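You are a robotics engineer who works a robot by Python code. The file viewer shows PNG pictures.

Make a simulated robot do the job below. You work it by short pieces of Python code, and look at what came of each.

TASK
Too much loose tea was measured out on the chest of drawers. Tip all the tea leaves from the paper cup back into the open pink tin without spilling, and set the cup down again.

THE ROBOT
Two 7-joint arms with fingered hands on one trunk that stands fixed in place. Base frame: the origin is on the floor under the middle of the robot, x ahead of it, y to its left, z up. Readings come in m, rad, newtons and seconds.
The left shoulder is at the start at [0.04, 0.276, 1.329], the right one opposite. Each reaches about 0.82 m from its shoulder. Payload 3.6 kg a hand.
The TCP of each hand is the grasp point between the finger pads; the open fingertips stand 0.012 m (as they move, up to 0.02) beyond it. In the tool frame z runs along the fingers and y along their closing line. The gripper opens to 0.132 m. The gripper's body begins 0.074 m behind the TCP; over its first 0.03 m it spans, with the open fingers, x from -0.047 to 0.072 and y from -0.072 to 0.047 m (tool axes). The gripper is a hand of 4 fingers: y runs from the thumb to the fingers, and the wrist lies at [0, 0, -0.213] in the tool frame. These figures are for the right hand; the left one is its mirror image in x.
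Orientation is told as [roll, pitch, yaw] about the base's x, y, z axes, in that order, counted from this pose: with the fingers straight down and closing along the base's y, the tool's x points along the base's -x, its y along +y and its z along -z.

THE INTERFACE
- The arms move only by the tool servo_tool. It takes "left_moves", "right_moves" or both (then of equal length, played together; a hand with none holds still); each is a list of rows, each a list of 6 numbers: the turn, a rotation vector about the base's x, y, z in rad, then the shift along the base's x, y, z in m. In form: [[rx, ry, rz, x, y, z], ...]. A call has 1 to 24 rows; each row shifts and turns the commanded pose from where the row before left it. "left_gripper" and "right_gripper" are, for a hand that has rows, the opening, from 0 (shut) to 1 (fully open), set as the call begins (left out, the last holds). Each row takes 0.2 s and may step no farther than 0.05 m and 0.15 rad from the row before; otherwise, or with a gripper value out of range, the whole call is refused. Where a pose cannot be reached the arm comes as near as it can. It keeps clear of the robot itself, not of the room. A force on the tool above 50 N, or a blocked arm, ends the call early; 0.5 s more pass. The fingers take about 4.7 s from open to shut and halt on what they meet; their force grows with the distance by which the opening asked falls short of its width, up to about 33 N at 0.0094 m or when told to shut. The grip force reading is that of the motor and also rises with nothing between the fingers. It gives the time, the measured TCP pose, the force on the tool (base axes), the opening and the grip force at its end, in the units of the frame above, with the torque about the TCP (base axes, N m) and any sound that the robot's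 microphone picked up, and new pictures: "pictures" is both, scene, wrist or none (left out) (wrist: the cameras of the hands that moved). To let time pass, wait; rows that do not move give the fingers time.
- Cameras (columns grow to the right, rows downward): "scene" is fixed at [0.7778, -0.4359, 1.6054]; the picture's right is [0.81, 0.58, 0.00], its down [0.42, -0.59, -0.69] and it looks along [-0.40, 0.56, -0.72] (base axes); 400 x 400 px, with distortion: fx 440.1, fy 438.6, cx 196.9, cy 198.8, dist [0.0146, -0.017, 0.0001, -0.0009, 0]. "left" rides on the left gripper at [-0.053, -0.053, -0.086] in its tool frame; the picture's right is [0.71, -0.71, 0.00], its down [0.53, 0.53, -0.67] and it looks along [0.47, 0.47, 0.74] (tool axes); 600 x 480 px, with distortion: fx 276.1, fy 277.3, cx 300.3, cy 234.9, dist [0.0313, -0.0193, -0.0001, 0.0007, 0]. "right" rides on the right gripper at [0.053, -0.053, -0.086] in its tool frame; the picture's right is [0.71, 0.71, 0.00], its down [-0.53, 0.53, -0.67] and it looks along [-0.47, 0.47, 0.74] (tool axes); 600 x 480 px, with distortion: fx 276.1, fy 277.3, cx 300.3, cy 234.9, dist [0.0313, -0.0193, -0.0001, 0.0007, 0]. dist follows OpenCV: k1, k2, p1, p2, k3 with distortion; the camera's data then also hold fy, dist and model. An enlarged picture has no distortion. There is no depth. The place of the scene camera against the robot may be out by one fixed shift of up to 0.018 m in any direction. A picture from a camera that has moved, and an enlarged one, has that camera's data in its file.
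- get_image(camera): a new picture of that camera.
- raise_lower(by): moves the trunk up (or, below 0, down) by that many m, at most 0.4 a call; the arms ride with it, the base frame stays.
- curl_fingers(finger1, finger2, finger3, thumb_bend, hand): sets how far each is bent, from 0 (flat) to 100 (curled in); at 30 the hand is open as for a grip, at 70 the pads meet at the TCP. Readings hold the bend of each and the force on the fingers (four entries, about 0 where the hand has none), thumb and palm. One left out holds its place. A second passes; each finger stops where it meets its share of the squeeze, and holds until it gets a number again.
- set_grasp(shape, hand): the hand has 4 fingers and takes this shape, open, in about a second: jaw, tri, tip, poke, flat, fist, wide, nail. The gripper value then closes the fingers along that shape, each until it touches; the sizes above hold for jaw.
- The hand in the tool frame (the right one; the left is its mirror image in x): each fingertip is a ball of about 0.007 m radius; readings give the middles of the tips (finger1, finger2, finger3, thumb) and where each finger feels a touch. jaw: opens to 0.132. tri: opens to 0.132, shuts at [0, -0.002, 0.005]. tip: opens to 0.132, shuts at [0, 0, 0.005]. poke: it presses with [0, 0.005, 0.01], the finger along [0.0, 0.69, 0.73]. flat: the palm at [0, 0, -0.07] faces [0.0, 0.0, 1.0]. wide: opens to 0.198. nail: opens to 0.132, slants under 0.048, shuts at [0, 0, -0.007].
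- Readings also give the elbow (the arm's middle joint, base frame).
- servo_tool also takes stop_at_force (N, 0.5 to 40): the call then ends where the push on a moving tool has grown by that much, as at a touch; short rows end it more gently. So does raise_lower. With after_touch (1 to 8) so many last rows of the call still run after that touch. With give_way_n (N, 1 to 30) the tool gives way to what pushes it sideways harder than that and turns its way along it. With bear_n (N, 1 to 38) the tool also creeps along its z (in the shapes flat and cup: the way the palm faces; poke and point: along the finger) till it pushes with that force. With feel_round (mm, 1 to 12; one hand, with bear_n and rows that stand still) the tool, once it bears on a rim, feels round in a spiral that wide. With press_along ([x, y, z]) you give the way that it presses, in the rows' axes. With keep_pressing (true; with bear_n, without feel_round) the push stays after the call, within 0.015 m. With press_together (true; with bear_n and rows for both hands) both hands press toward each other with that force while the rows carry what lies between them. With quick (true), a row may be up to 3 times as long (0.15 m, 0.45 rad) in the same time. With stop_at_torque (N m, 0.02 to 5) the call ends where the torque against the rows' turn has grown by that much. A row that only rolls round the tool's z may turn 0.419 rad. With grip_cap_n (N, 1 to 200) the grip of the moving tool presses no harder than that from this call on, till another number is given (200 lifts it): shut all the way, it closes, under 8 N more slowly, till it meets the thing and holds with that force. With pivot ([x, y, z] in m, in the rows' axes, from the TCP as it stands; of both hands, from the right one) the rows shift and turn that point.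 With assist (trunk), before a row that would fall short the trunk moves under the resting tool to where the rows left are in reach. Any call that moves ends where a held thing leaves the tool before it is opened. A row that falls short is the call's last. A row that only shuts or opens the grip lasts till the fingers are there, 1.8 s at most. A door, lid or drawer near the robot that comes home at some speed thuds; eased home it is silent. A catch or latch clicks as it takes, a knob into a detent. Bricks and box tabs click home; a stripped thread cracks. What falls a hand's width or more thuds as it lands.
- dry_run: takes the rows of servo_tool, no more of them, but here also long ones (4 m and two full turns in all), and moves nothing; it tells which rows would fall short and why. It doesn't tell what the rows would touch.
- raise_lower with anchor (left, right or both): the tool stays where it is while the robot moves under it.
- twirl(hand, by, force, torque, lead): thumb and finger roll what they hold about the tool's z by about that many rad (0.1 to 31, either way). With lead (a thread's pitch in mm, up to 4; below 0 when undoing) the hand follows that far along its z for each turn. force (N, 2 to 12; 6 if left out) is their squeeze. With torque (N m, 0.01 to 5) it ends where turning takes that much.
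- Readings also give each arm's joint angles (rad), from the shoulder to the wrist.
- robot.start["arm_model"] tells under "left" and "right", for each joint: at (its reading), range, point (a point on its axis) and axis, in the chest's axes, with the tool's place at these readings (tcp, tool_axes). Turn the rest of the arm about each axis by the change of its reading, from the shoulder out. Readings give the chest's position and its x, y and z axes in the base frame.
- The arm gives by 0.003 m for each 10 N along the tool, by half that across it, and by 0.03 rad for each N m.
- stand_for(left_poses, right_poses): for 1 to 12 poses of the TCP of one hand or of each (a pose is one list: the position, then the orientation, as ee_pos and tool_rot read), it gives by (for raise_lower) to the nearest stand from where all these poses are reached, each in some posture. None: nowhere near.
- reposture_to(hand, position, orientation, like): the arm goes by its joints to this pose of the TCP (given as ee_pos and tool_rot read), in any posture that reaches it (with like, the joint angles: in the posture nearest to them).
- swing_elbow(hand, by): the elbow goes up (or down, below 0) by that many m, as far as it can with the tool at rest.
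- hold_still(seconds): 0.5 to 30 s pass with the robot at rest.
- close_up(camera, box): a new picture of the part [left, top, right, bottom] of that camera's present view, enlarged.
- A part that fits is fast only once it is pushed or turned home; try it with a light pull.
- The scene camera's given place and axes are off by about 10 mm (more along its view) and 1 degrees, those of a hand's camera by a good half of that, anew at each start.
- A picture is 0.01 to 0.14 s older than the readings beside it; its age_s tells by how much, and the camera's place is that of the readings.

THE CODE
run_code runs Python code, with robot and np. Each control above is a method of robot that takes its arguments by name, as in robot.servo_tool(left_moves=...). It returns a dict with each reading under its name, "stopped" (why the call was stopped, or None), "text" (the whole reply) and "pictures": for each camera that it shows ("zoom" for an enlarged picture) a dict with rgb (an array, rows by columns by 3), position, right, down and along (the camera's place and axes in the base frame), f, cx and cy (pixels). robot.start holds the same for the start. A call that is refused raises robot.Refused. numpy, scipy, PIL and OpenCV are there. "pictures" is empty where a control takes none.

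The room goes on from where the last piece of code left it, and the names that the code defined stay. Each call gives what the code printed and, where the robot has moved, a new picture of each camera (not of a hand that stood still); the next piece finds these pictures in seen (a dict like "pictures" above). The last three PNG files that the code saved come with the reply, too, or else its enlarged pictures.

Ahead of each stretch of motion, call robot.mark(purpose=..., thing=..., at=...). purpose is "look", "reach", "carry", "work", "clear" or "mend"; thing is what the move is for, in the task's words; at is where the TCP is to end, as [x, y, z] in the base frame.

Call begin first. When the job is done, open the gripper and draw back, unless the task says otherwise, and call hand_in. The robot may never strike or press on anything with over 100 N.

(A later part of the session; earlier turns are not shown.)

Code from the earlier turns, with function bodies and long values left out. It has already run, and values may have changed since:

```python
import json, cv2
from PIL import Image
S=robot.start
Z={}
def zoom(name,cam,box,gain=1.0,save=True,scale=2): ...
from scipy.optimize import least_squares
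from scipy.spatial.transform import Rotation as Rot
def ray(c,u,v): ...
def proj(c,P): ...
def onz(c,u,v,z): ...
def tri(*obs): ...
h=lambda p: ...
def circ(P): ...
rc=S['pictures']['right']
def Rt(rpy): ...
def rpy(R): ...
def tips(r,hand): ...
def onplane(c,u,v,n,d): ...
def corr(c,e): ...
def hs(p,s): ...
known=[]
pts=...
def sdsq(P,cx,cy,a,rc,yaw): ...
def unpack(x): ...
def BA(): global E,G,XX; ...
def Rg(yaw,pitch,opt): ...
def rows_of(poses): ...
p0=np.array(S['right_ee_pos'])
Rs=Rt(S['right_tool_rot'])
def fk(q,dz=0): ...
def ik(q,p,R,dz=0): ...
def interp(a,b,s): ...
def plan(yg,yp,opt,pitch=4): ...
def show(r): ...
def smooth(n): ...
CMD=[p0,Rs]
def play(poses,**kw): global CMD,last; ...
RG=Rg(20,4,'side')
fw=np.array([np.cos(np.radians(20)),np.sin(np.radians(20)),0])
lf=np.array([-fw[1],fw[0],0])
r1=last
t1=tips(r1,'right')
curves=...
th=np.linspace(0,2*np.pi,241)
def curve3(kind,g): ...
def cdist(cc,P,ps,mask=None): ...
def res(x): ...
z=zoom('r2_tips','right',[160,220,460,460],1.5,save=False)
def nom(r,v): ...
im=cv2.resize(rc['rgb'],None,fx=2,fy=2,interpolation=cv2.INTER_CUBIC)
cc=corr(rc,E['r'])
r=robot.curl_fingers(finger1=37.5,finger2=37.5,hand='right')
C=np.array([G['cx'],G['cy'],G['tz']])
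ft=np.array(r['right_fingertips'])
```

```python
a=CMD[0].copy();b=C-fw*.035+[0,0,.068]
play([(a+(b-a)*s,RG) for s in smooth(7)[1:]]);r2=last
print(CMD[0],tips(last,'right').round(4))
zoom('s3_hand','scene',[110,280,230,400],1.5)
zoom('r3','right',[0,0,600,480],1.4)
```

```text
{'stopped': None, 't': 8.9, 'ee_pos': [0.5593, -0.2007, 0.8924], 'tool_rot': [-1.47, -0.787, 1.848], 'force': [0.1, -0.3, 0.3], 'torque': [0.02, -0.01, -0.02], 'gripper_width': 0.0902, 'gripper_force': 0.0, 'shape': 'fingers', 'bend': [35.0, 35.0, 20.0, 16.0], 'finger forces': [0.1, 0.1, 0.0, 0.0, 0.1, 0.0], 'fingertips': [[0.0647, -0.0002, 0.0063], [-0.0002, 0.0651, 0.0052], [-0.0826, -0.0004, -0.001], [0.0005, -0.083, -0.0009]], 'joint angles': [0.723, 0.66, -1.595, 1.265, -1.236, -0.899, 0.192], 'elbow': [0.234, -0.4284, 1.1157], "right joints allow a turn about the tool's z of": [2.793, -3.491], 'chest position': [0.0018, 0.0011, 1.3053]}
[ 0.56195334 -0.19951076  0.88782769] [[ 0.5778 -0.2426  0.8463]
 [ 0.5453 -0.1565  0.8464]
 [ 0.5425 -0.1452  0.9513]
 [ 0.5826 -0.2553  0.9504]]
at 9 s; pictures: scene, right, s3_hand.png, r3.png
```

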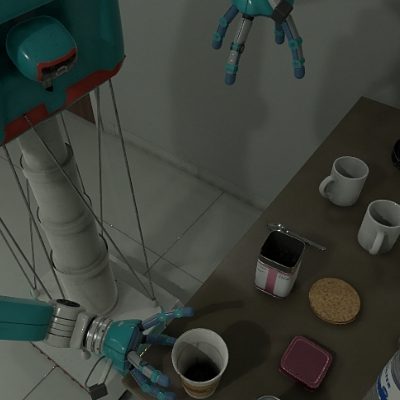

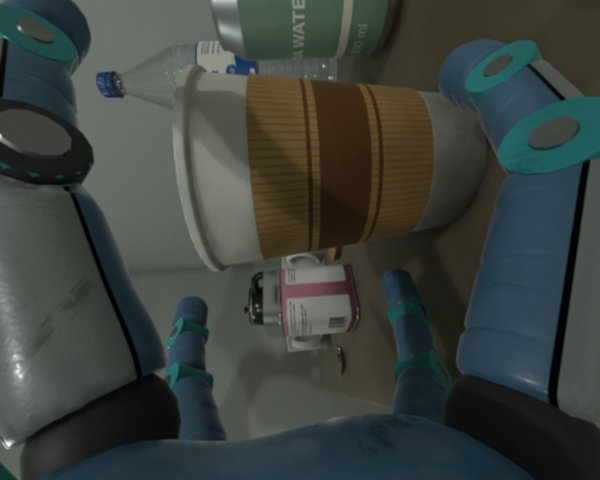

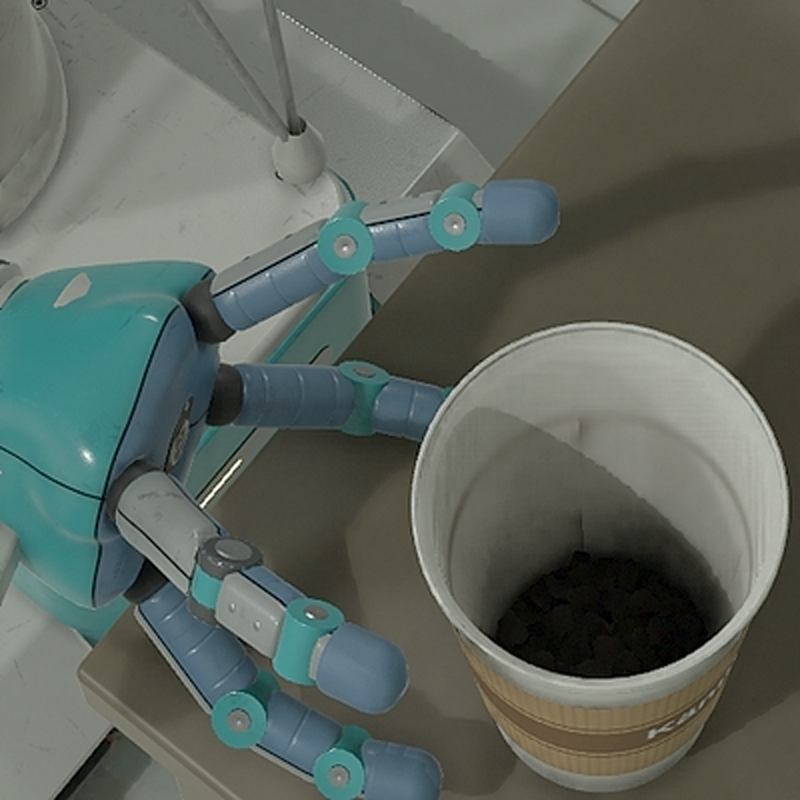

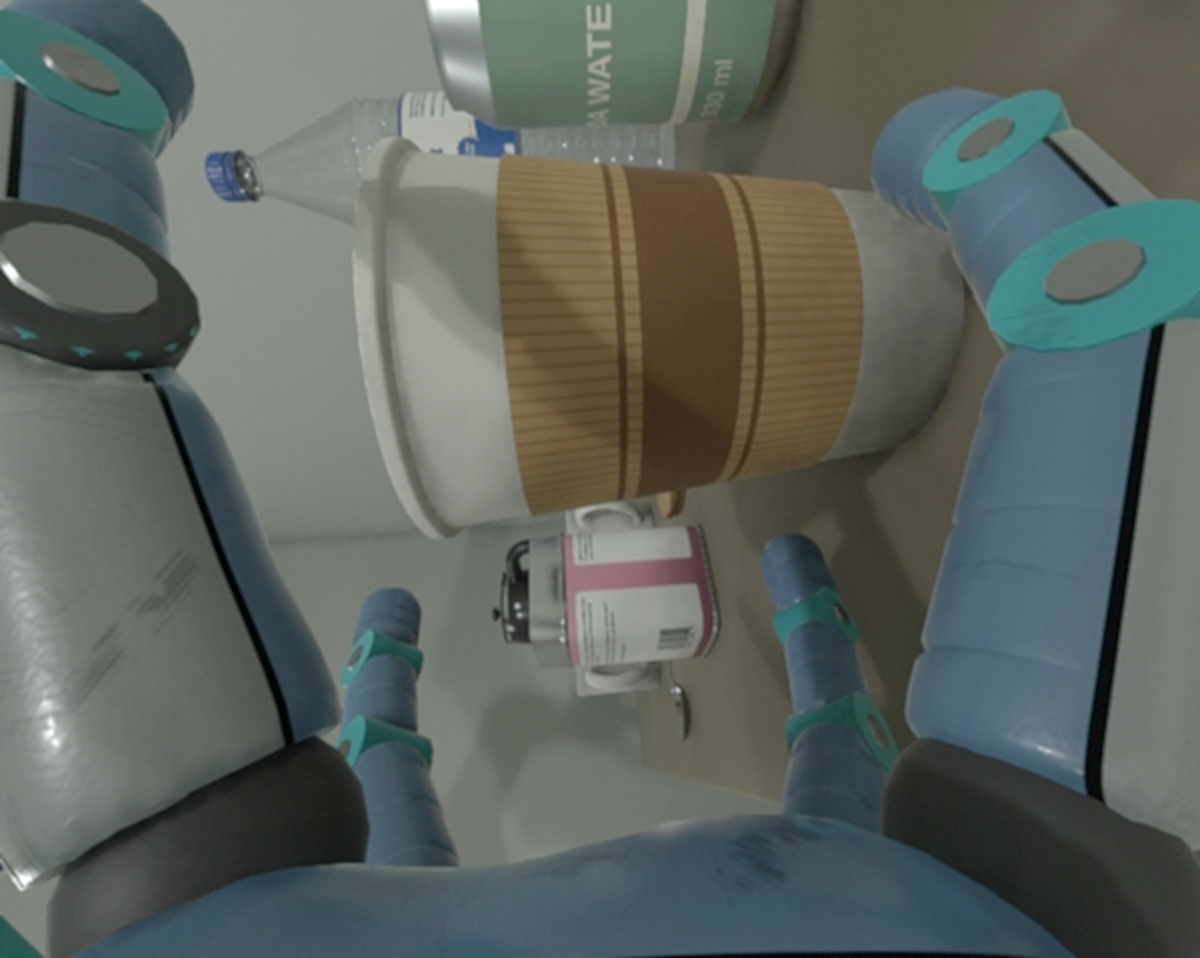

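```python
t2=tips(r2,'right')
for i,p in zip([0,2,3],h([(412,776),(530,211),(376,676)])): known.append((Z['s3_hand'],'s',p,t2[i],0.0012))
new=[('cuprim_n',Z['r3'],'r',h([(395,137),(364,170),(353,250),(359,340),(376,430),(402,500),(440,538)])),
     ('cupbot_n',Z['r3'],'r',h([(965,300),(959,355),(940,405),(915,436),(893,449)]))]
curves+=new
BA()
def fitcup(new):
    def f(d):
        g=dict(G);g['cx']+=d[0];g['cy']+=d[1];g['cz']+=d[2];g['tz']+=d[2];r=[]
        for kind,c,n,ps in new:
            cc=corr(c,E[n]);P,N=curve3(kind,g);V=(cc['position']-P)[:,:2];m=(N*V).sum(1)/np.linalg.norm(V,axis=1)>-0.1
            r+=list(cdist(cc,P,np.array(ps),m)/.001)
            if kind=='cuprim_n':
                U=proj(cc,P);k=((P-cc['position'])@cc['along']).mean()/cc['f']/0.0005
                r+=[(U[:,1].min()-ps[0][1])*k,(U[:,1].max()-ps[-1][1])*k]
        return r
    s=least_squares(f,np.zeros(3),x_scale=.01);print(s.x.round(4),s.fun.round(1))
fitcup(new)
for r,c in((r1,Z['r2_tips']),(r2,Z['r3']),(r2,seen['right'])):
    print(Rt(r['right_tool_rot']).T@(c['position']-r['right_ee_pos']))
C=np.array([G['cx'],G['cy'],G['tz']]);d=C-r2['right_ee_pos'];print(d@fw,d@lf,d[2])
for i,p in zip([0,2,3],h([(412,776),(530,211),(376,676)])):
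    d=onz(corr(Z['s3_hand'],E['s']),*p,t2[i][2])-C;print(i,d@fw,d@lf,(t2[i]-C)@fw,(t2[i]-C)@lf)
g=robot.get_image(camera='right');print(g['text'])
```

```text
cost 26.35501297420862 272 max 2.0232088664378227
s [ 0.0005 -0.0132  0.0052 -0.0096 -0.0137 -0.0035]
r [-0.0021  0.0046  0.0093 -0.0015 -0.0058  0.0077]
l [ 0.0013  0.001   0.0018 -0.0024  0.0022  0.0007]
{'cx': (0.5951, 0.0004), 'cy': (-0.1872, 0.0006), 'cz': (0.932, 0.0008), 'cr': (0.0449, 0.0002), 'crb': (0.0294, 0.0005), 'tz': (0.8194, 0.0008), 'tx': (0.5985, 0.0003), 'ty': (0.074, 0.0009), 'tzz': (0.9318, 0.0006), 'ta': (0.0363, 0.0003), 'trc': (0.013, 0.0011), 'tyaw': (0.1176, 0.0124), 'tab': (0.0372, 0.0005)}
[[0.556  0.1977 0.8295]
 [0.5104 0.1929 0.8259]
 [0.5933 0.0361 0.9039]
 [0.6121 0.0384 0.8308]
 [0.5939 0.0367 0.8302]
 [0.5687 0.0379 0.8357]
 [0.5616 0.0673 0.8557]]
[ 0.0003  0.0002 -0.0004] [-0.2  0.1 -0.3 -0.1 -0.1  0.2 -0.  -0.1  0.3  0.1 -0.  -0.1  0.   0.7]
[ 0.05492742 -0.0527476  -0.08660491]
[ 0.05609801 -0.05238945 -0.08492431]
[ 0.05609801 -0.05238945 -0.08492431]
0.038318709240979604 0.0004659455984443923 -0.07295665968887843
0 -0.036195589097418365 -0.04621612761389105 -0.03530425779382538 -0.046168754934619825
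2 -0.03489590180253048 0.05763600552426235 -0.03510935267546551 0.05741326852175996
3 -0.034421193652506205 -0.06045994188770717 -0.03511067427229466 -0.059751859074271205
taken
at 9 s; pictures: none, as the robot has not moved
```

```python
CMD[0]=np.array(r2['right_ee_pos'])+[0,0,-.001]
a=CMD[0].copy();b=C+[0,0,.058]
play([(a+(b-a)*s,RG) for s in np.linspace(0,1,9)[1:]],stop_at_force=3);r3=last
print(CMD[0],tips(last,'right').round(4))
zoom('s4_hand','scene',[130,280,250,400],1.5)
zoom('r4','right',[0,0,600,480],1.4)
print(Rt(r3['right_tool_rot']).T@(Z['r4']['position']-r3['right_ee_pos']))
```

```text
{'stopped': None, 't': 10.9, 'ee_pos': [0.5966, -0.1869, 0.8771], 'tool_rot': [-1.47, -0.787, 1.848], 'force': [0.1, -0.4, -0.2], 'torque': [-0.01, 0.01, 0.01], 'gripper_width': 0.0891, 'gripper_force': 0.1, 'shape': 'fingers', 'bend': [37.0, 37.0, 20.0, 23.0], 'finger forces': [0.0, 0.0, 0.0, 0.0, 0.1, 0.0], 'fingertips': [[0.0617, -0.0001, 0.005], [-0.0002, 0.0623, 0.0053], [-0.0826, -0.0004, -0.001], [0.0005, -0.083, -0.0009]], 'joint angles': [0.759, 0.52, -1.595, 1.007, -1.295, -0.84, 0.332], 'elbow': [0.2462, -0.3861, 1.1075], "right joints allow a turn about the tool's z of": [2.618, -3.491], 'chest position': [0.002, 0.0012, 1.3053]}
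[ 0.59514845 -0.18715638  0.87744334] [[ 0.6132 -0.2272  0.8331]
 [ 0.5835 -0.1445  0.8331]
 [ 0.5798 -0.1314  0.936 ]
 [ 0.6199 -0.2415  0.9351]]
[ 0.05441223 -0.05294229 -0.08517437]
at 11 s; pictures: scene, right, s4_hand.png, r4.png
```

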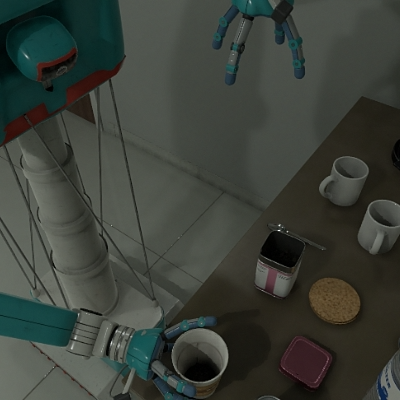

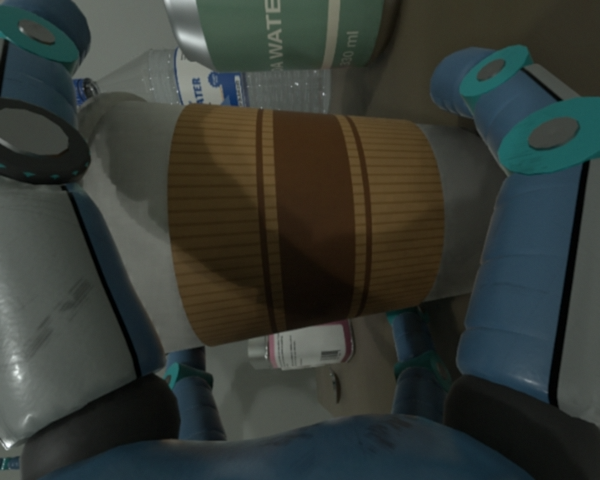

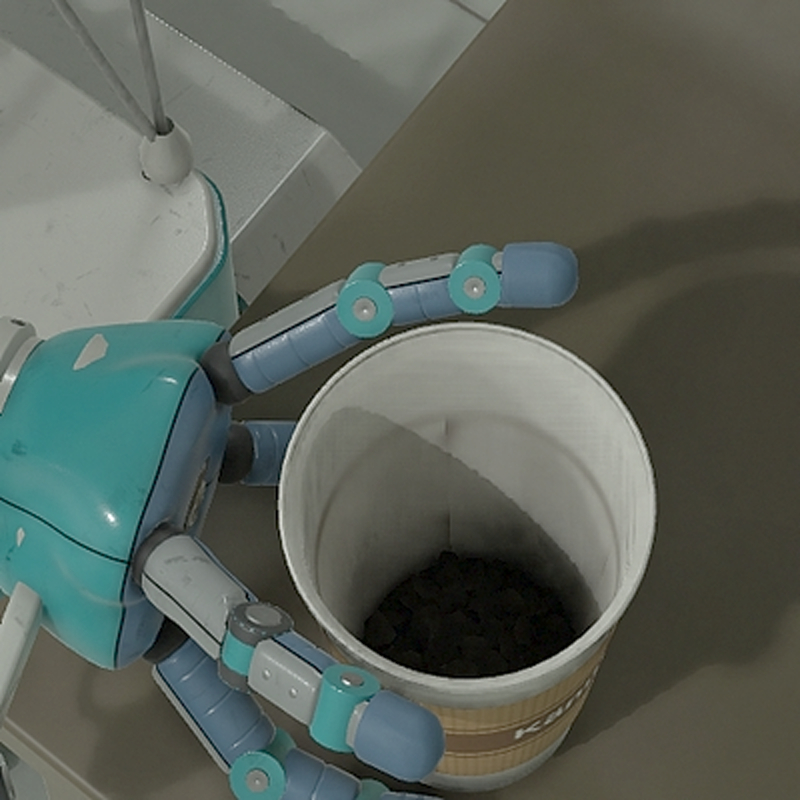

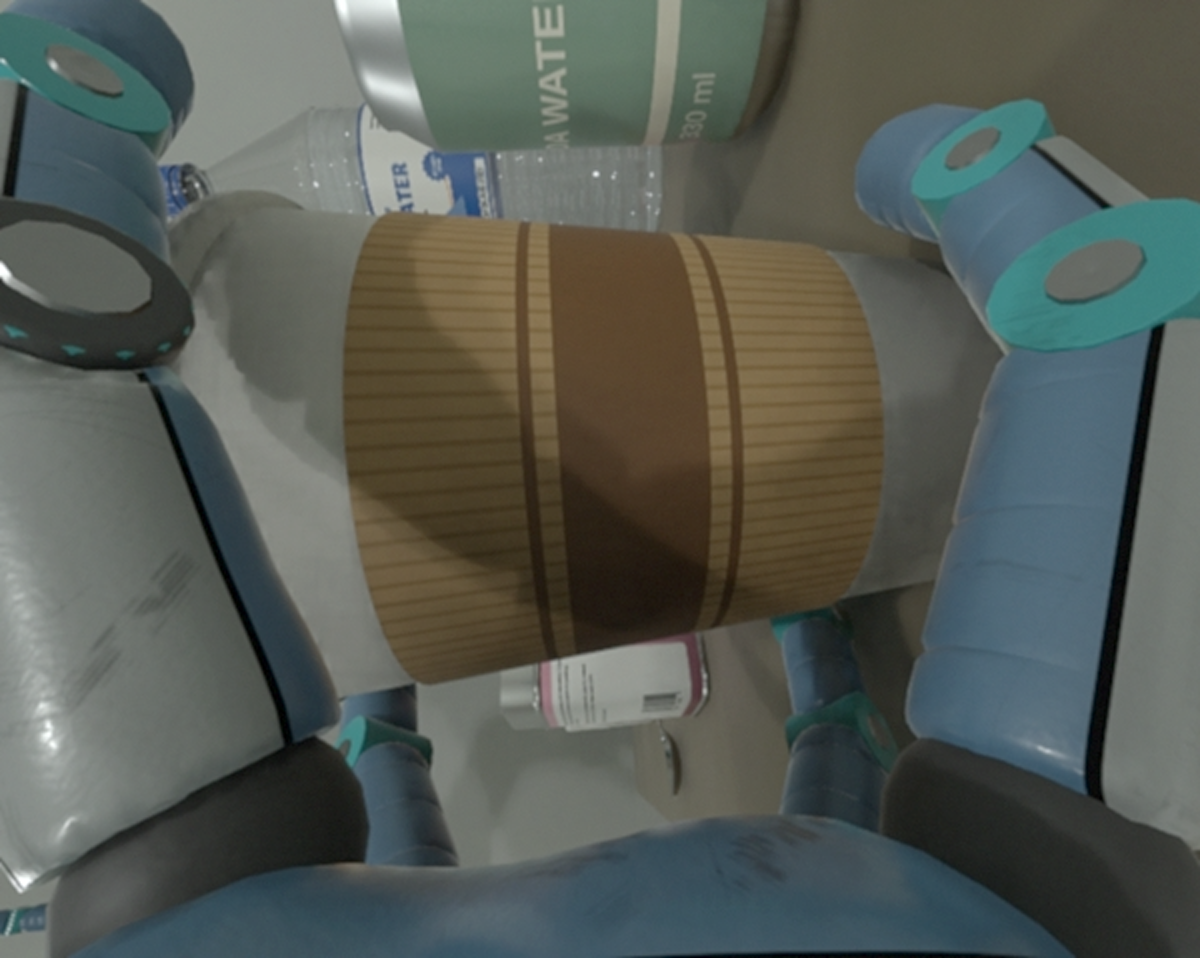

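```python
a=CMD[0].copy();b=a+[0,0,-.0042]
play([(a+(b-a)*s,RG) for s in (.4,.75,1)],stop_at_force=2)
print(tips(last,'right').round(4))
if not last['stopped'] and abs(last['right_force'][2])<1.5:
    r=robot.curl_fingers(finger1=47,finger2=47,finger3=38,thumb_bend=38,hand='right');show(r)
    r=robot.hold_still(seconds=1.0);show(r);r4=r
    print(tips(r,'right').round(4))
zoom('s5_hand','scene',[130,280,250,400],1.5)
zoom('r5','right',[0,0,600,480],1.4);
```

```text
{'stopped': None, 't': 11.8, 'ee_pos': [0.5973, -0.1863, 0.8723], 'tool_rot': [-1.47, -0.787, 1.846], 'force': [0.1, 0.0, 0.7], 'torque': [-0.03, 0.05, -0.03], 'gripper_width': 0.089, 'gripper_force': 0.2, 'shape': 'fingers', 'bend': [37.0, 37.0, 20.0, 23.0], 'finger forces': [0.8, 0.0, 0.0, 0.0, 0.0, 0.0], 'fingertips': [[0.0617, -0.0008, 0.0057], [-0.0002, 0.0623, 0.0053], [-0.0826, -0.0004, -0.001], [0.0005, -0.083, -0.0009]], 'touch': [[0.0695, 0.0051, -0.0119], None, None, None], 'joint angles': [0.756, 0.506, -1.599, 0.981, -1.306, -0.841, 0.349], 'elbow': [0.2474, -0.3836, 1.1063], "right joints allow a turn about the tool's z of": [2.618, -3.491], 'chest position': [0.0018, 0.0011, 1.3053]}
[[ 0.6147 -0.2268  0.8288]
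 [ 0.5843 -0.1438  0.8283]
 [ 0.5806 -0.1308  0.9312]
 [ 0.6205 -0.241   0.9303]]
{'stopped': None, 't': 13.1, 'ee_pos': [0.5971, -0.186, 0.872], 'tool_rot': [-1.47, -0.787, 1.846], 'force': [0.6, 0.2, -0.6], 'mean force': [-0.21, -0.28, 0.28], 'torque': [-0.02, -0.01, -0.01], 'gripper_width': 0.0771, 'gripper_force': 0.6, 'shape': 'fingers', 'bend': [39.0, 42.0, 30.0, 33.0], 'finger forces': [0.0, 0.0, 0.4, 0.1, 0.5, 0.0], 'fingertips': [[0.0577, 0.0001, 0.0066], [0.0001, 0.0536, 0.0084], [-0.0719, -0.0001, 0.0037], [0.0002, -0.072, 0.0036]], 'touch': [None, None, None, [-0.0057, -0.0646, -0.0186]], 'joint angles': [0.756, 0.504, -1.6, 0.979, -1.307, -0.841, 0.351], 'elbow': [0.2477, -0.3796, 1.1044], 'chest position': [0.0019, 0.0011, 1.3053]}
{'stopped': None, 't': 14.1, 'ee_pos': [0.5972, -0.186, 0.8719], 'tool_rot': [-1.47, -0.787, 1.846], 'force': [-0.5, 0.5, 0.2], 'mean force': [0.15, 0.22, -0.13], 'torque': [-0.04, 0.03, 0.0], 'gripper_width': 0.0759, 'gripper_force': 0.7, 'shape': 'fingers', 'bend': [39.0, 42.0, 31.0, 34.0], 'finger forces': [0.0, 0.1, 0.6, 0.0, 0.7, 0.0], 'fingertips': [[0.0577, 0.0001, 0.0066], [-0.0002, 0.0518, 0.0073], [-0.0719, -0.0001, 0.0037], [0.0002, -0.0705, 0.0039]], 'touch': [None, None, [-0.0669, -0.0051, -0.0096], [-0.0051, -0.0638, -0.0166]], 'joint angles': [0.756, 0.504, -1.6, 0.979, -1.307, -0.841, 0.351], 'elbow': [0.2477, -0.3796, 1.1044], 'chest position': [0.0019, 0.0011, 1.3053]}
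[[ 0.6144 -0.2229  0.8305]
 [ 0.5891 -0.1497  0.8351]
 [ 0.5869 -0.136   0.9226]
 [ 0.6212 -0.2307  0.921 ]]
at 14 s; pictures: scene, right, s5_hand.png, r5.png
```

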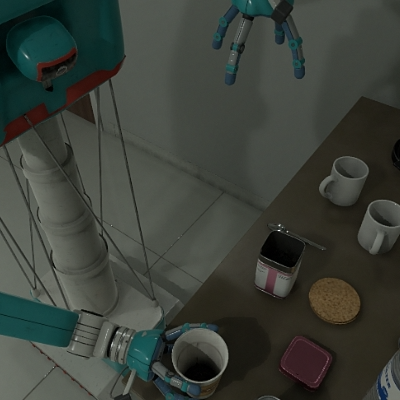

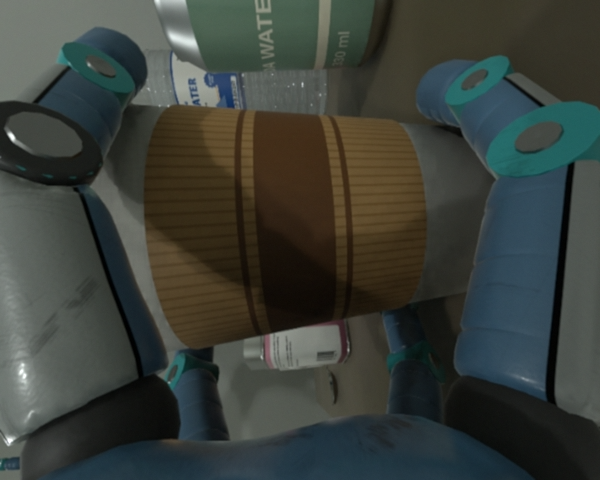

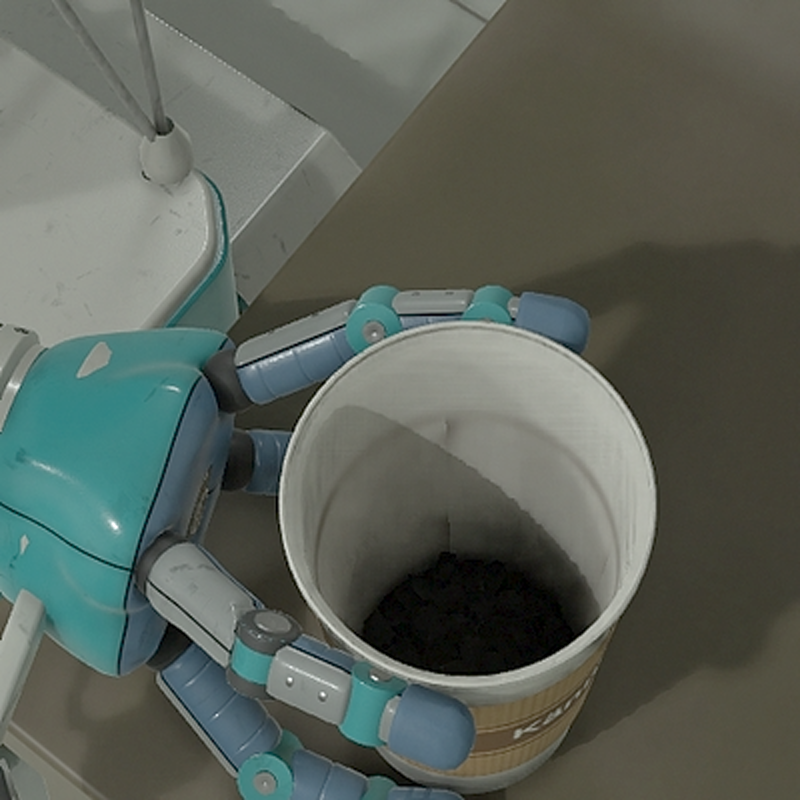

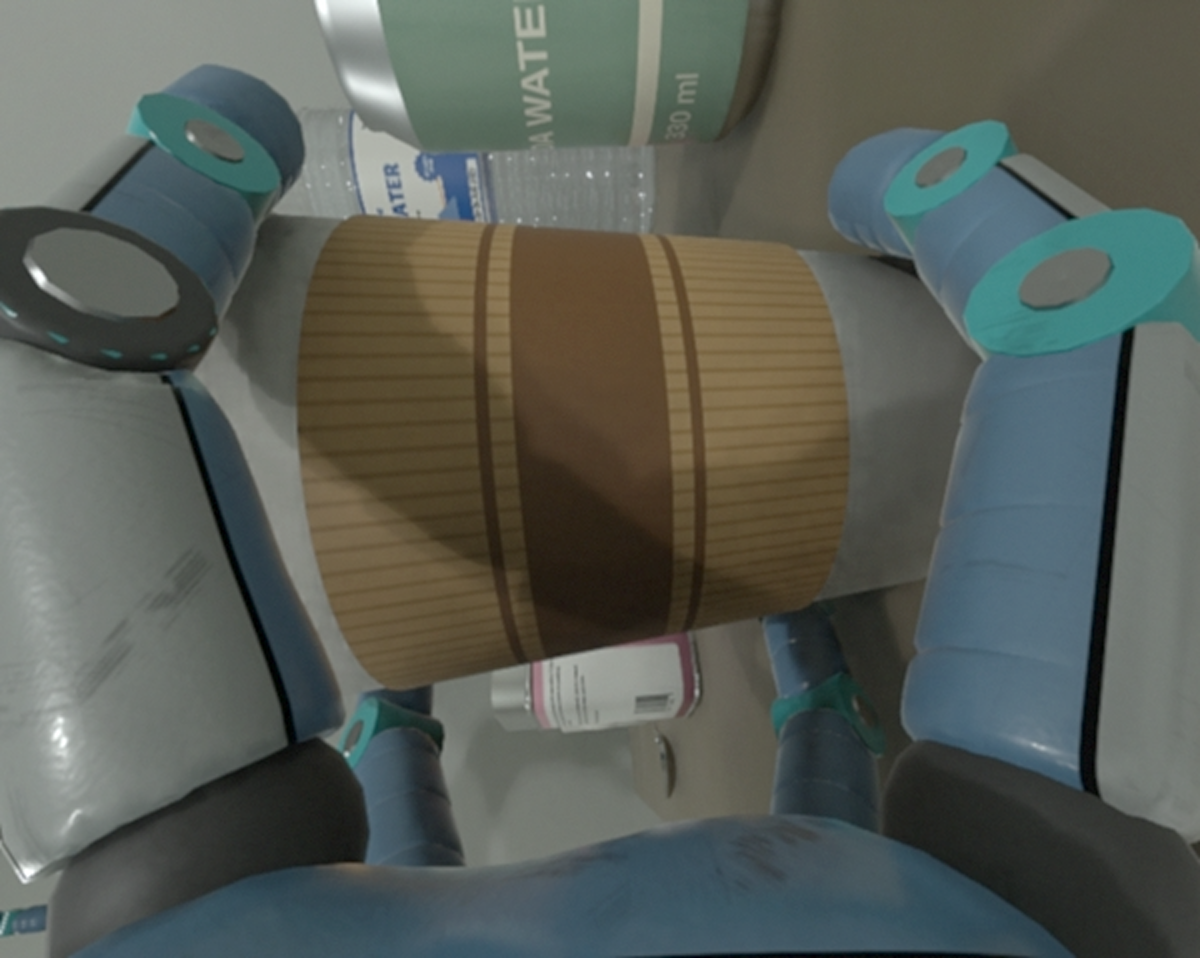

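```python
r=robot.curl_fingers(finger1=50,finger2=47,finger3=40,thumb_bend=40,hand='right');show(r);r4=r
print(tips(r,'right').round(4))
zoom('s5_hand','scene',[130,280,250,400],1.5)
zoom('r5','right',[0,0,600,480],1.4);
```

```text
{'stopped': None, 't': 15.0, 'ee_pos': [0.5972, -0.1862, 0.8721], 'tool_rot': [-1.47, -0.787, 1.846], 'force': [0.7, -0.3, -0.1], 'mean force': [-0.01, -0.3, 0.48], 'torque': [-0.03, 0.01, -0.01], 'gripper_width': 0.069, 'gripper_force': 2.3, 'shape': 'fingers', 'bend': [43.0, 42.0, 32.0, 35.0], 'finger forces': [0.7, 0.6, 1.4, 0.0, 1.4, 0.1], 'fingertips': [[0.05, -0.0004, 0.0073], [0.0002, 0.0517, 0.0055], [-0.0696, 0.0002, 0.0049], [0.0, -0.0671, 0.0054]], 'touch': [[0.0462, 0.003, 0.0045], [0.0038, 0.0472, 0.0057], [-0.0655, -0.0041, -0.0096], [-0.0051, -0.061, -0.0149]], 'joint angles': [0.756, 0.504, -1.6, 0.979, -1.307, -0.841, 0.351], 'elbow': [0.2481, -0.3825, 1.1097], 'chest position': [0.0019, 0.0011, 1.3053]}
[[ 0.6138 -0.218   0.8365]
 [ 0.5875 -0.1508  0.8353]
 [ 0.5884 -0.1371  0.9209]
 [ 0.6216 -0.228   0.9188]]
at 15 s; pictures: scene, right, s5_hand.png, r5.png
```

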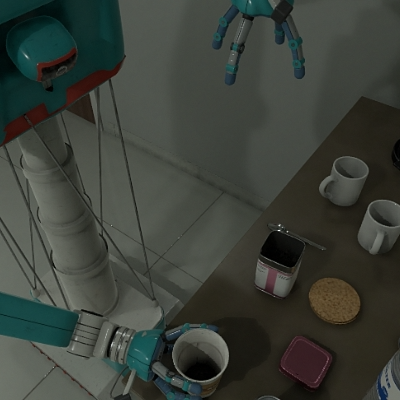

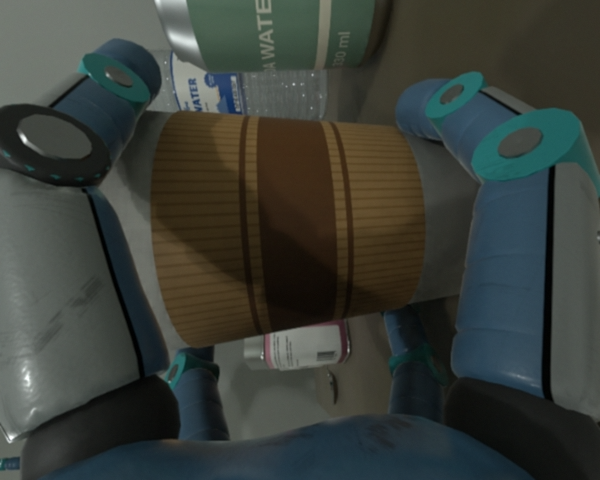

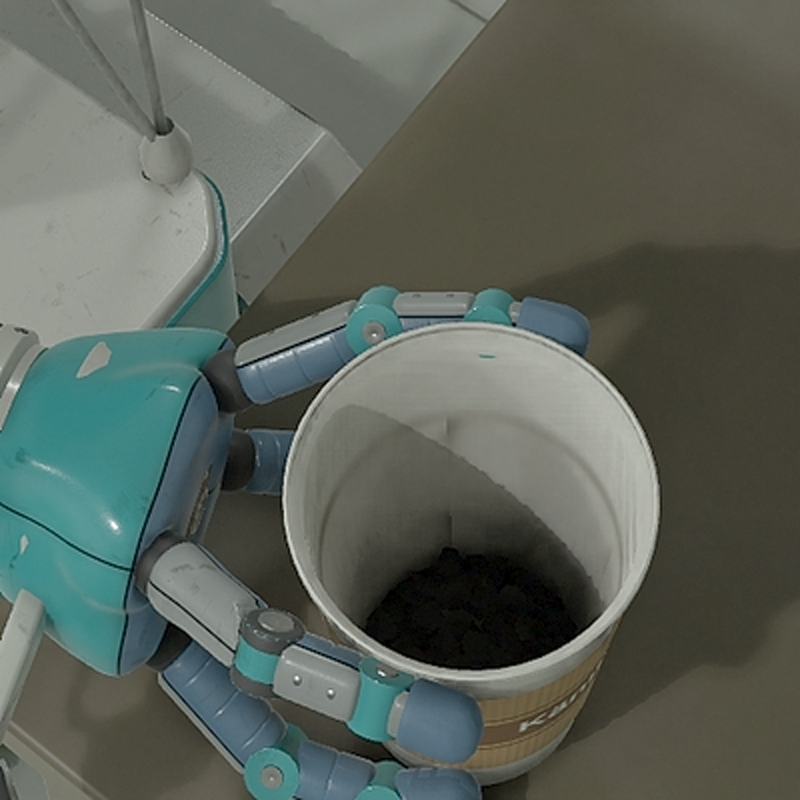

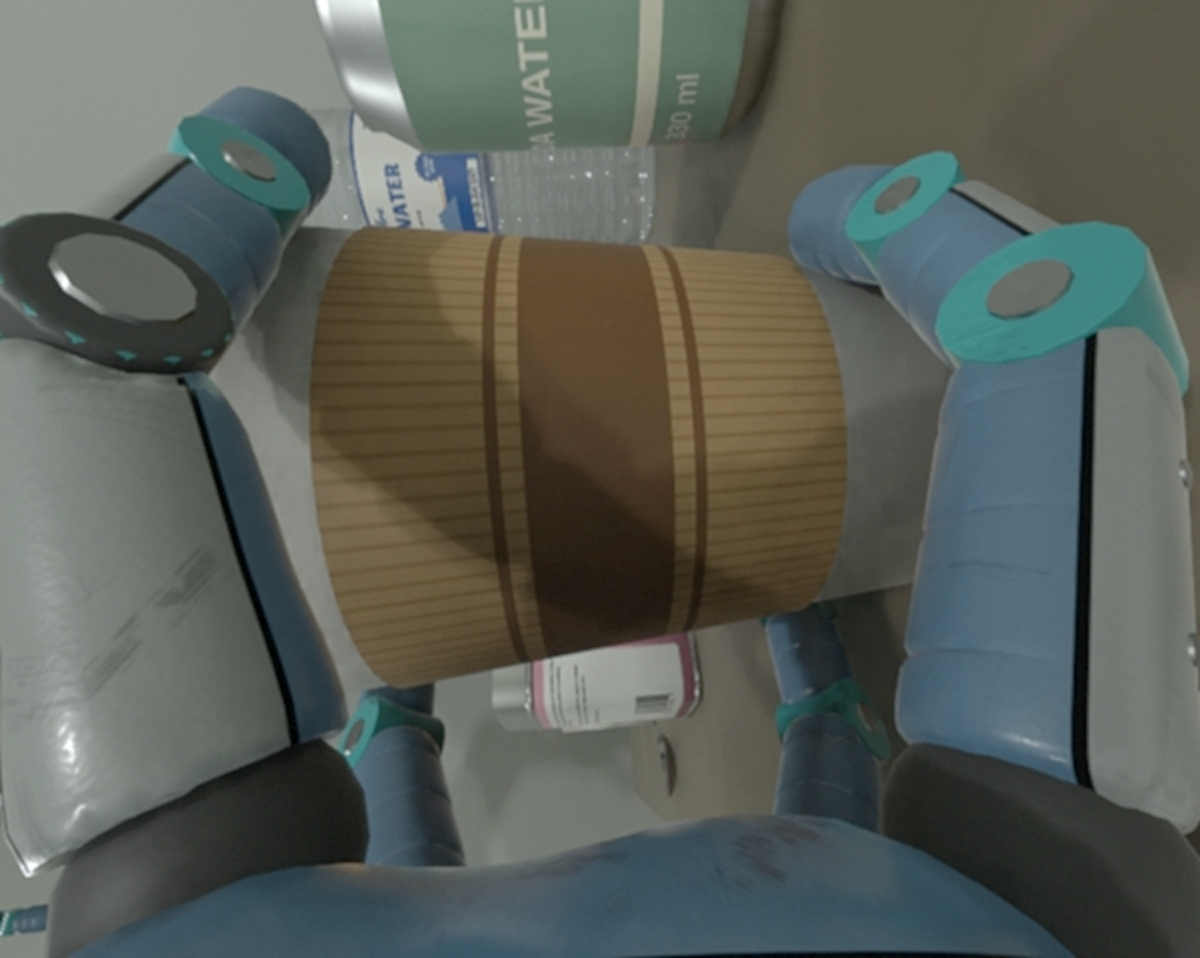

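```python
GP=np.array(r4['right_ee_pos']);CMD[0]=GP.copy()
robot.mark(purpose='carry',thing='paper cup',at=[0.62,-0.005,0.99])
a=CMD[0].copy();b=a+[0,0,.05]
play([(a+(b-a)*s+np.array([0,.012,0])*s**3,RG) for s in smooth(7)[1:]],grip_cap_n=3.5);r5=last
zoom('s6_hand','scene',[140,270,260,390],1.5)
zoom('r6','right',[0,0,600,480],1.4);
```

```text
{'stopped': None, 't': 16.7, 'ee_pos': [0.5969, -0.175, 0.9232], 'tool_rot': [-1.468, -0.784, 1.847], 'force': [-0.1, -0.2, 0.3], 'torque': [0.01, 0.02, -0.01], 'gripper_width': 0.0663, 'gripper_force': 1.8, 'shape': 'fingers', 'bend': [44.0, 43.0, 32.0, 36.0], 'finger forces': [0.7, 0.8, 0.9, 0.0, 0.9, 0.0], 'fingertips': [[0.0495, -0.0004, 0.008], [-0.0002, 0.0511, 0.0061], [-0.0684, -0.0008, 0.0048], [0.0, -0.0647, 0.0062]], 'touch': [[0.0459, 0.0025, 0.0041], [0.0044, 0.0472, 0.0063], [-0.0662, -0.0051, -0.0092], [-0.0043, -0.0592, -0.0135]], 'joint angles': [0.787, 0.625, -1.532, 1.253, -1.152, -0.815, 0.113], 'elbow': [0.2506, -0.4154, 1.1259], "right joints allow a turn about the tool's z of": [2.967, -3.491], 'chest position': [0.0019, 0.0011, 1.3053]}
at 17 s; pictures: scene, right, s6_hand.png, r6.png
```

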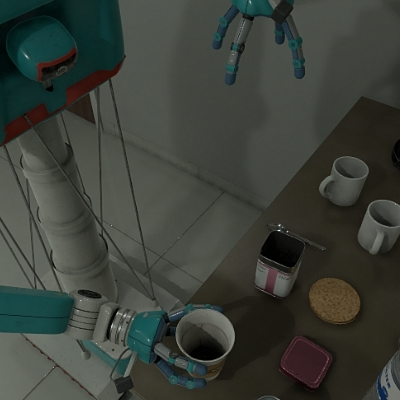

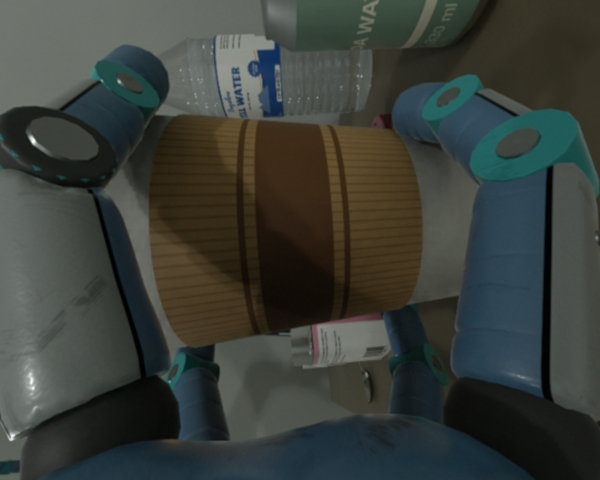

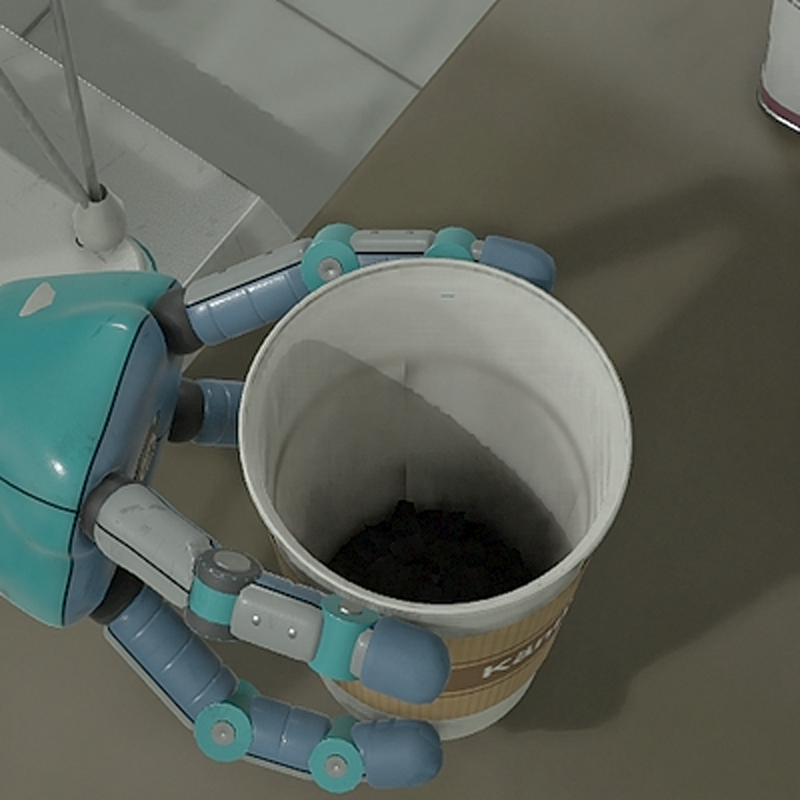

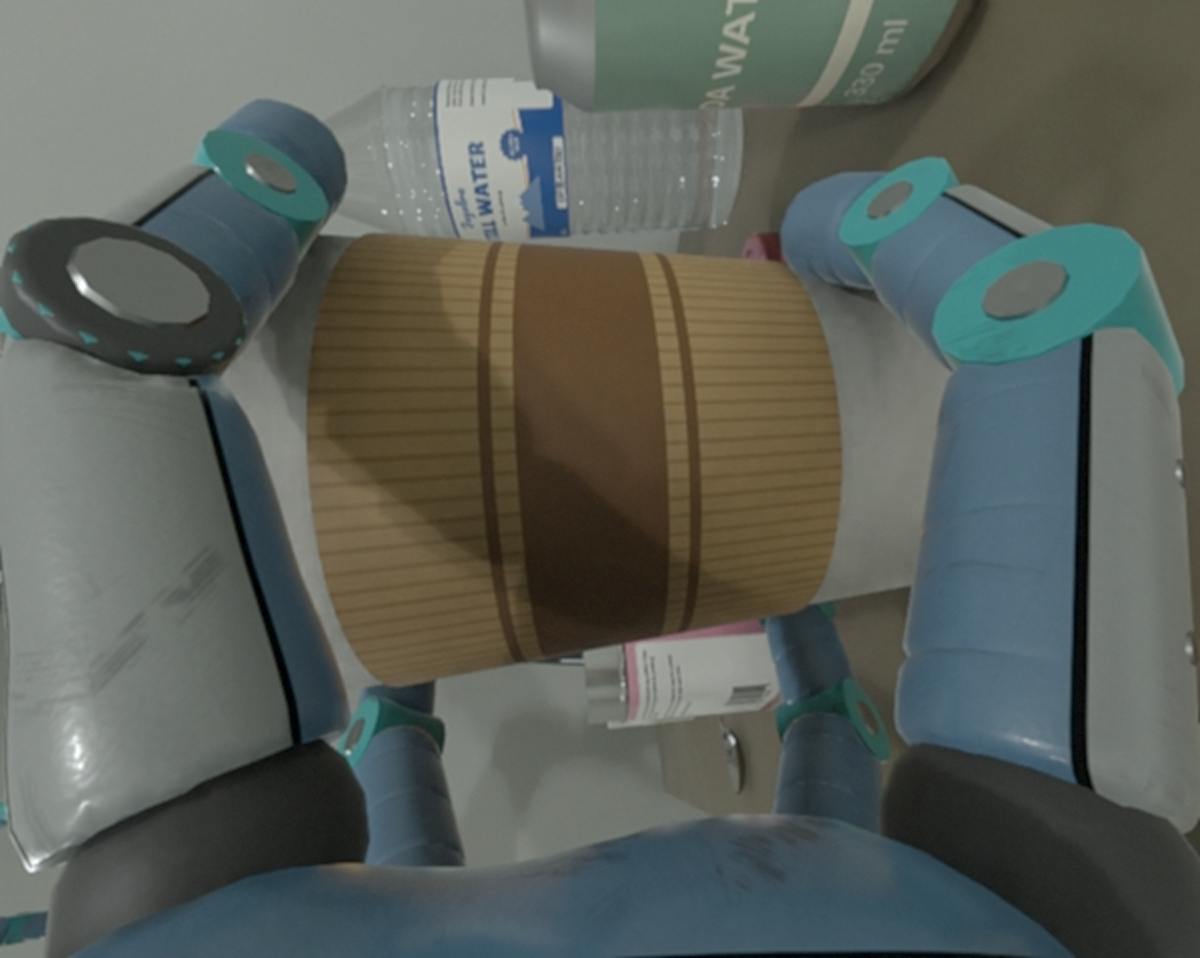

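```python
cc=corr(Z['s6_hand'],E['s'])
rim=h([(238,425),(248,365),(285,310),(340,273),(420,256),(490,265),(560,303),(610,360),(633,440),(620,510),(580,567),(520,603),(445,616),(370,603),(300,560),(255,497)])
p5=np.array(r5['right_ee_pos'])
zr=G['cz']+p5[2]-GP[2]
P=np.array([onz(cc,*p,zr) for p in rim])-p5
uv=np.c_[P@fw,P@lf]
def ef(x):
    d=uv-x[:2];c,s=np.cos(x[4]),np.sin(x[4]);return (np.hypot(d@[c,s]/x[2],d@[-s,c]/x[3])-1)*.045
s=least_squares(ef,[0,0,.046,.042,0]);print(s.x.round(4),np.abs(s.fun).max(),zr-p5[2])
for i,p in zip([0,3],h([(413,752),(417,665)])):
    print(onz(cc,*p,tips(r5,'right')[i][2])-tips(r5,'right')[i])
print(Rt(r5['right_tool_rot']).T@(Z['r6']['position']-p5))
B=np.array([onz(cc,*p,G['tz']+p5[2]-GP[2]) for p in h([(445,739),(480,734),(510,718),(530,698),(335,700)])])-p5
print(np.c_[B@fw,B@lf].round(4),np.hypot(B@fw+.002,B@lf).round(4))
```

```text
[-0.0011  0.0009  0.0456  0.0429 -0.2328] 0.00025804306277040114 0.05989944711824846
[-0.00055671 -0.00132172  0.        ]
[-0.00086792 -0.00118086  0.        ]
[ 0.05582911 -0.05328504 -0.08519287]
[[ 0.0095 -0.0248]
 [ 0.0175 -0.0212]
 [ 0.0237 -0.0152]
 [ 0.0273 -0.009 ]
 [-0.0197 -0.0232]] [0.0273 0.0288 0.0299 0.0306 0.0292]
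at 17 s; pictures: none, as the robot has not moved
```

```python
up=np.array([0,0,1.]);TC=np.array([G['tx'],G['ty'],G['tzz']])
LIP=RG.T@(-.001*fw+.044*lf+.060*up)
def pourpose(a,back=None,ht=None):
    if ht is None: ht=np.interp(a,[0,50,70,80,90,110,130,150],[.05,.036,.028,.025,.022,.018,.015,.014])
    if back is None: back=np.interp(a,[0,50,70,90,110,130,150],[.03,.018,.013,.012,.012,.011,.008])
    R=Rot.from_rotvec(-fw*np.radians(a)).as_matrix()@RG
    return (TC-lf*back+up*ht-R@LIP,R)
body=[]
for hh in np.linspace(0,.112,12):
    for t in np.linspace(0,2*np.pi,36,endpoint=False):
        rr=.0294+(.045-.0294)*hh/.112;body.append(np.r_[RG.T@((rr*np.cos(t)-.001)*fw+rr*np.sin(t)*lf+(hh-.052)*up),0])
for d,rt in(([1,0],.05),([0,1],.051),([-1,0],.0684),([0,-1],.065)):
    J=np.array([[.035,-.073],[.063-(.0684-rt)*.4,-.038],[rt+.003,-.011],[rt,.005]])
    for a,b in zip(J[:-1],J[1:]):
        for s in np.linspace(0,1,6): q=a+(b-a)*s;body.append([d[0]*q[0],d[1]*q[0],q[1],.0095])
for t in np.linspace(0,2*np.pi,24):
    for z in(-.07,-.09,-.114): body.append([.047*np.cos(t),.047*np.sin(t),z,0])
body=np.array(body)
def clear(p,R):
    P=body[:,:3]@R.T+p;a=sdsq(P,G['tx'],G['ty'],.0375,.014,G['tyaw']);b=P[:,2]-G['tzz']
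    return float((np.hypot(np.maximum(a,0),np.maximum(b,0))+np.minimum(np.maximum(a,b),0)-body[:,3]).min())
def carry(pa,a1,n):
    pb,_=pourpose(a1);out=[]
    for s in smooth(n)[1:]:
        p=pa+(pb-pa)*s;p[2]=pa[2]+(pb[2]-pa[2])*(1-(1-s)**2)
        out.append((p,Rot.from_rotvec(-fw*np.radians(a1)*s**1.5).as_matrix()@RG))
    return out
CMD[0]=p5.copy()
cp=carry(p5,68,18)
print([round(clear(*p),3) for p in cp])
pp=[pourpose(a) for a in range(70,151,10)]
print([round(clear(*p),4) for p in pp]);print([p[0].round(3) for p in pp])
print(robot.dry_run(right_moves=rows_of([tuple(CMD)]+cp[2::3]+pp))['text'])
```

```text
[0.155, 0.152, 0.146, 0.138, 0.128, 0.117, 0.104, 0.09, 0.076, 0.062, 0.05, 0.038, 0.029, 0.023, 0.018, 0.013, 0.011, 0.01]
[0.0094, 0.0076, 0.006, 0.0057, 0.0054, 0.0058, 0.0062, 0.0076, 0.0089]
[array([ 0.628, -0.005,  0.981]), array([ 0.627, -0.   ,  0.99 ]), array([0.624, 0.007, 0.998]), array([0.621, 0.015, 1.006]), array([0.618, 0.024, 1.012]), array([0.614, 0.035, 1.016]), array([0.609, 0.047, 1.019]), array([0.604, 0.061, 1.021]), array([0.599, 0.074, 1.02 ])]
every row is in reach
right fingertips at the last pose, as now bent (base frame): [[0.599, 0.088, 1.067], [0.619, 0.03, 1.032], [0.612, 0.061, 0.953], [0.586, 0.137, 1.003]]
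at 17 s; pictures: scene
```

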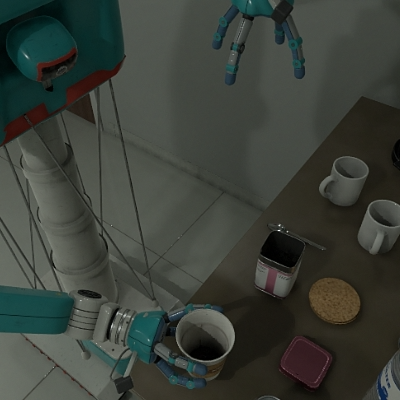

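```python
robot.mark(purpose='carry',thing='paper cup',at=[float(v) for v in cp[-1][0]])
play(cp);r6=last
def status(r,tag):
    p=np.array(r['right_ee_pos']);R=Rt(r['right_tool_rot']);d=p+R@LIP-TC
    print('err',(p-CMD[0]).round(4),Rot.from_matrix(R@CMD[1].T).as_rotvec().round(4),'lip',np.round([d@fw,d@lf,d[2]],4),'clear',round(clear(p,R),4))
    zoom('s'+tag,'scene',[205,195,335,325],1.6);zoom('r'+tag,'right',[0,0,600,480],1.5)
    print('cam',R.T@(Z['r'+tag]['position']-p))
    im=np.array(Image.open('s'+tag+'.png'));cc=corr(Z['s'+tag],E['s'])
    for P in list(tips(r,'right'))+[p+R@LIP]:
        cv2.circle(im,tuple(int(v) for v in proj(cc,P)[0]*2+.5),4,(0,255,0),-1)
    cv2.polylines(im,[(proj(cc,curve3('tinrim',G)[0])*2+.5).round().astype(np.int32)],True,(255,0,0),1)
    for ra,rb,hh in((.0456,.043,.060),(.0294,.0294,-.0525)):
        P=(np.outer(ra*np.cos(th)-.001,fw)+np.outer(rb*np.sin(th)+.001,lf)+hh*up)@RG@R.T+p
        cv2.polylines(im,[(proj(cc,P)*2+.5).round().astype(np.int32)],True,(255,255,0),1)
    Image.fromarray(im).save('s'+tag+'.png')
status(r6,'7')
```

```text
{'stopped': None, 't': 20.6, 'ee_pos': [0.6279, -0.0052, 0.9785], 'tool_rot': [-1.536, 0.397, 1.869], 'force': [-0.1, 0.3, -0.2], 'torque': [-0.03, 0.0, -0.03], 'gripper_width': 0.0662, 'gripper_force': 1.9, 'shape': 'fingers', 'bend': [44.0, 43.0, 32.0, 36.0], 'finger forces': [0.7, 0.7, 0.9, 0.0, 0.8, 0.0], 'fingertips': [[0.0495, -0.0004, 0.008], [-0.0002, 0.0511, 0.0061], [-0.0684, -0.0008, 0.0048], [0.0, -0.0647, 0.0062]], 'touch': [[0.0454, 0.0026, 0.0044], [0.0037, 0.0478, 0.0063], [-0.0664, -0.005, -0.0094], [-0.0043, -0.0587, -0.0141]], 'joint angles': [1.084, 0.209, -1.733, 1.037, -0.667, -1.012, -1.248], 'elbow': [0.3066, -0.2694, 1.1567], "right joints allow a turn about the tool's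 z of": [4.712, -2.269], 'chest position': [0.002, 0.0011, 1.3051]}
err [-0.0009  0.0009 -0.0005] [0.0032 0.0071 0.0003] lip [-0.0006 -0.0123  0.0287] clear 0.0099
cam [ 0.05311136 -0.05180908 -0.08457909]
at 21 s; pictures: scene, right, r7.png, s7.png
```

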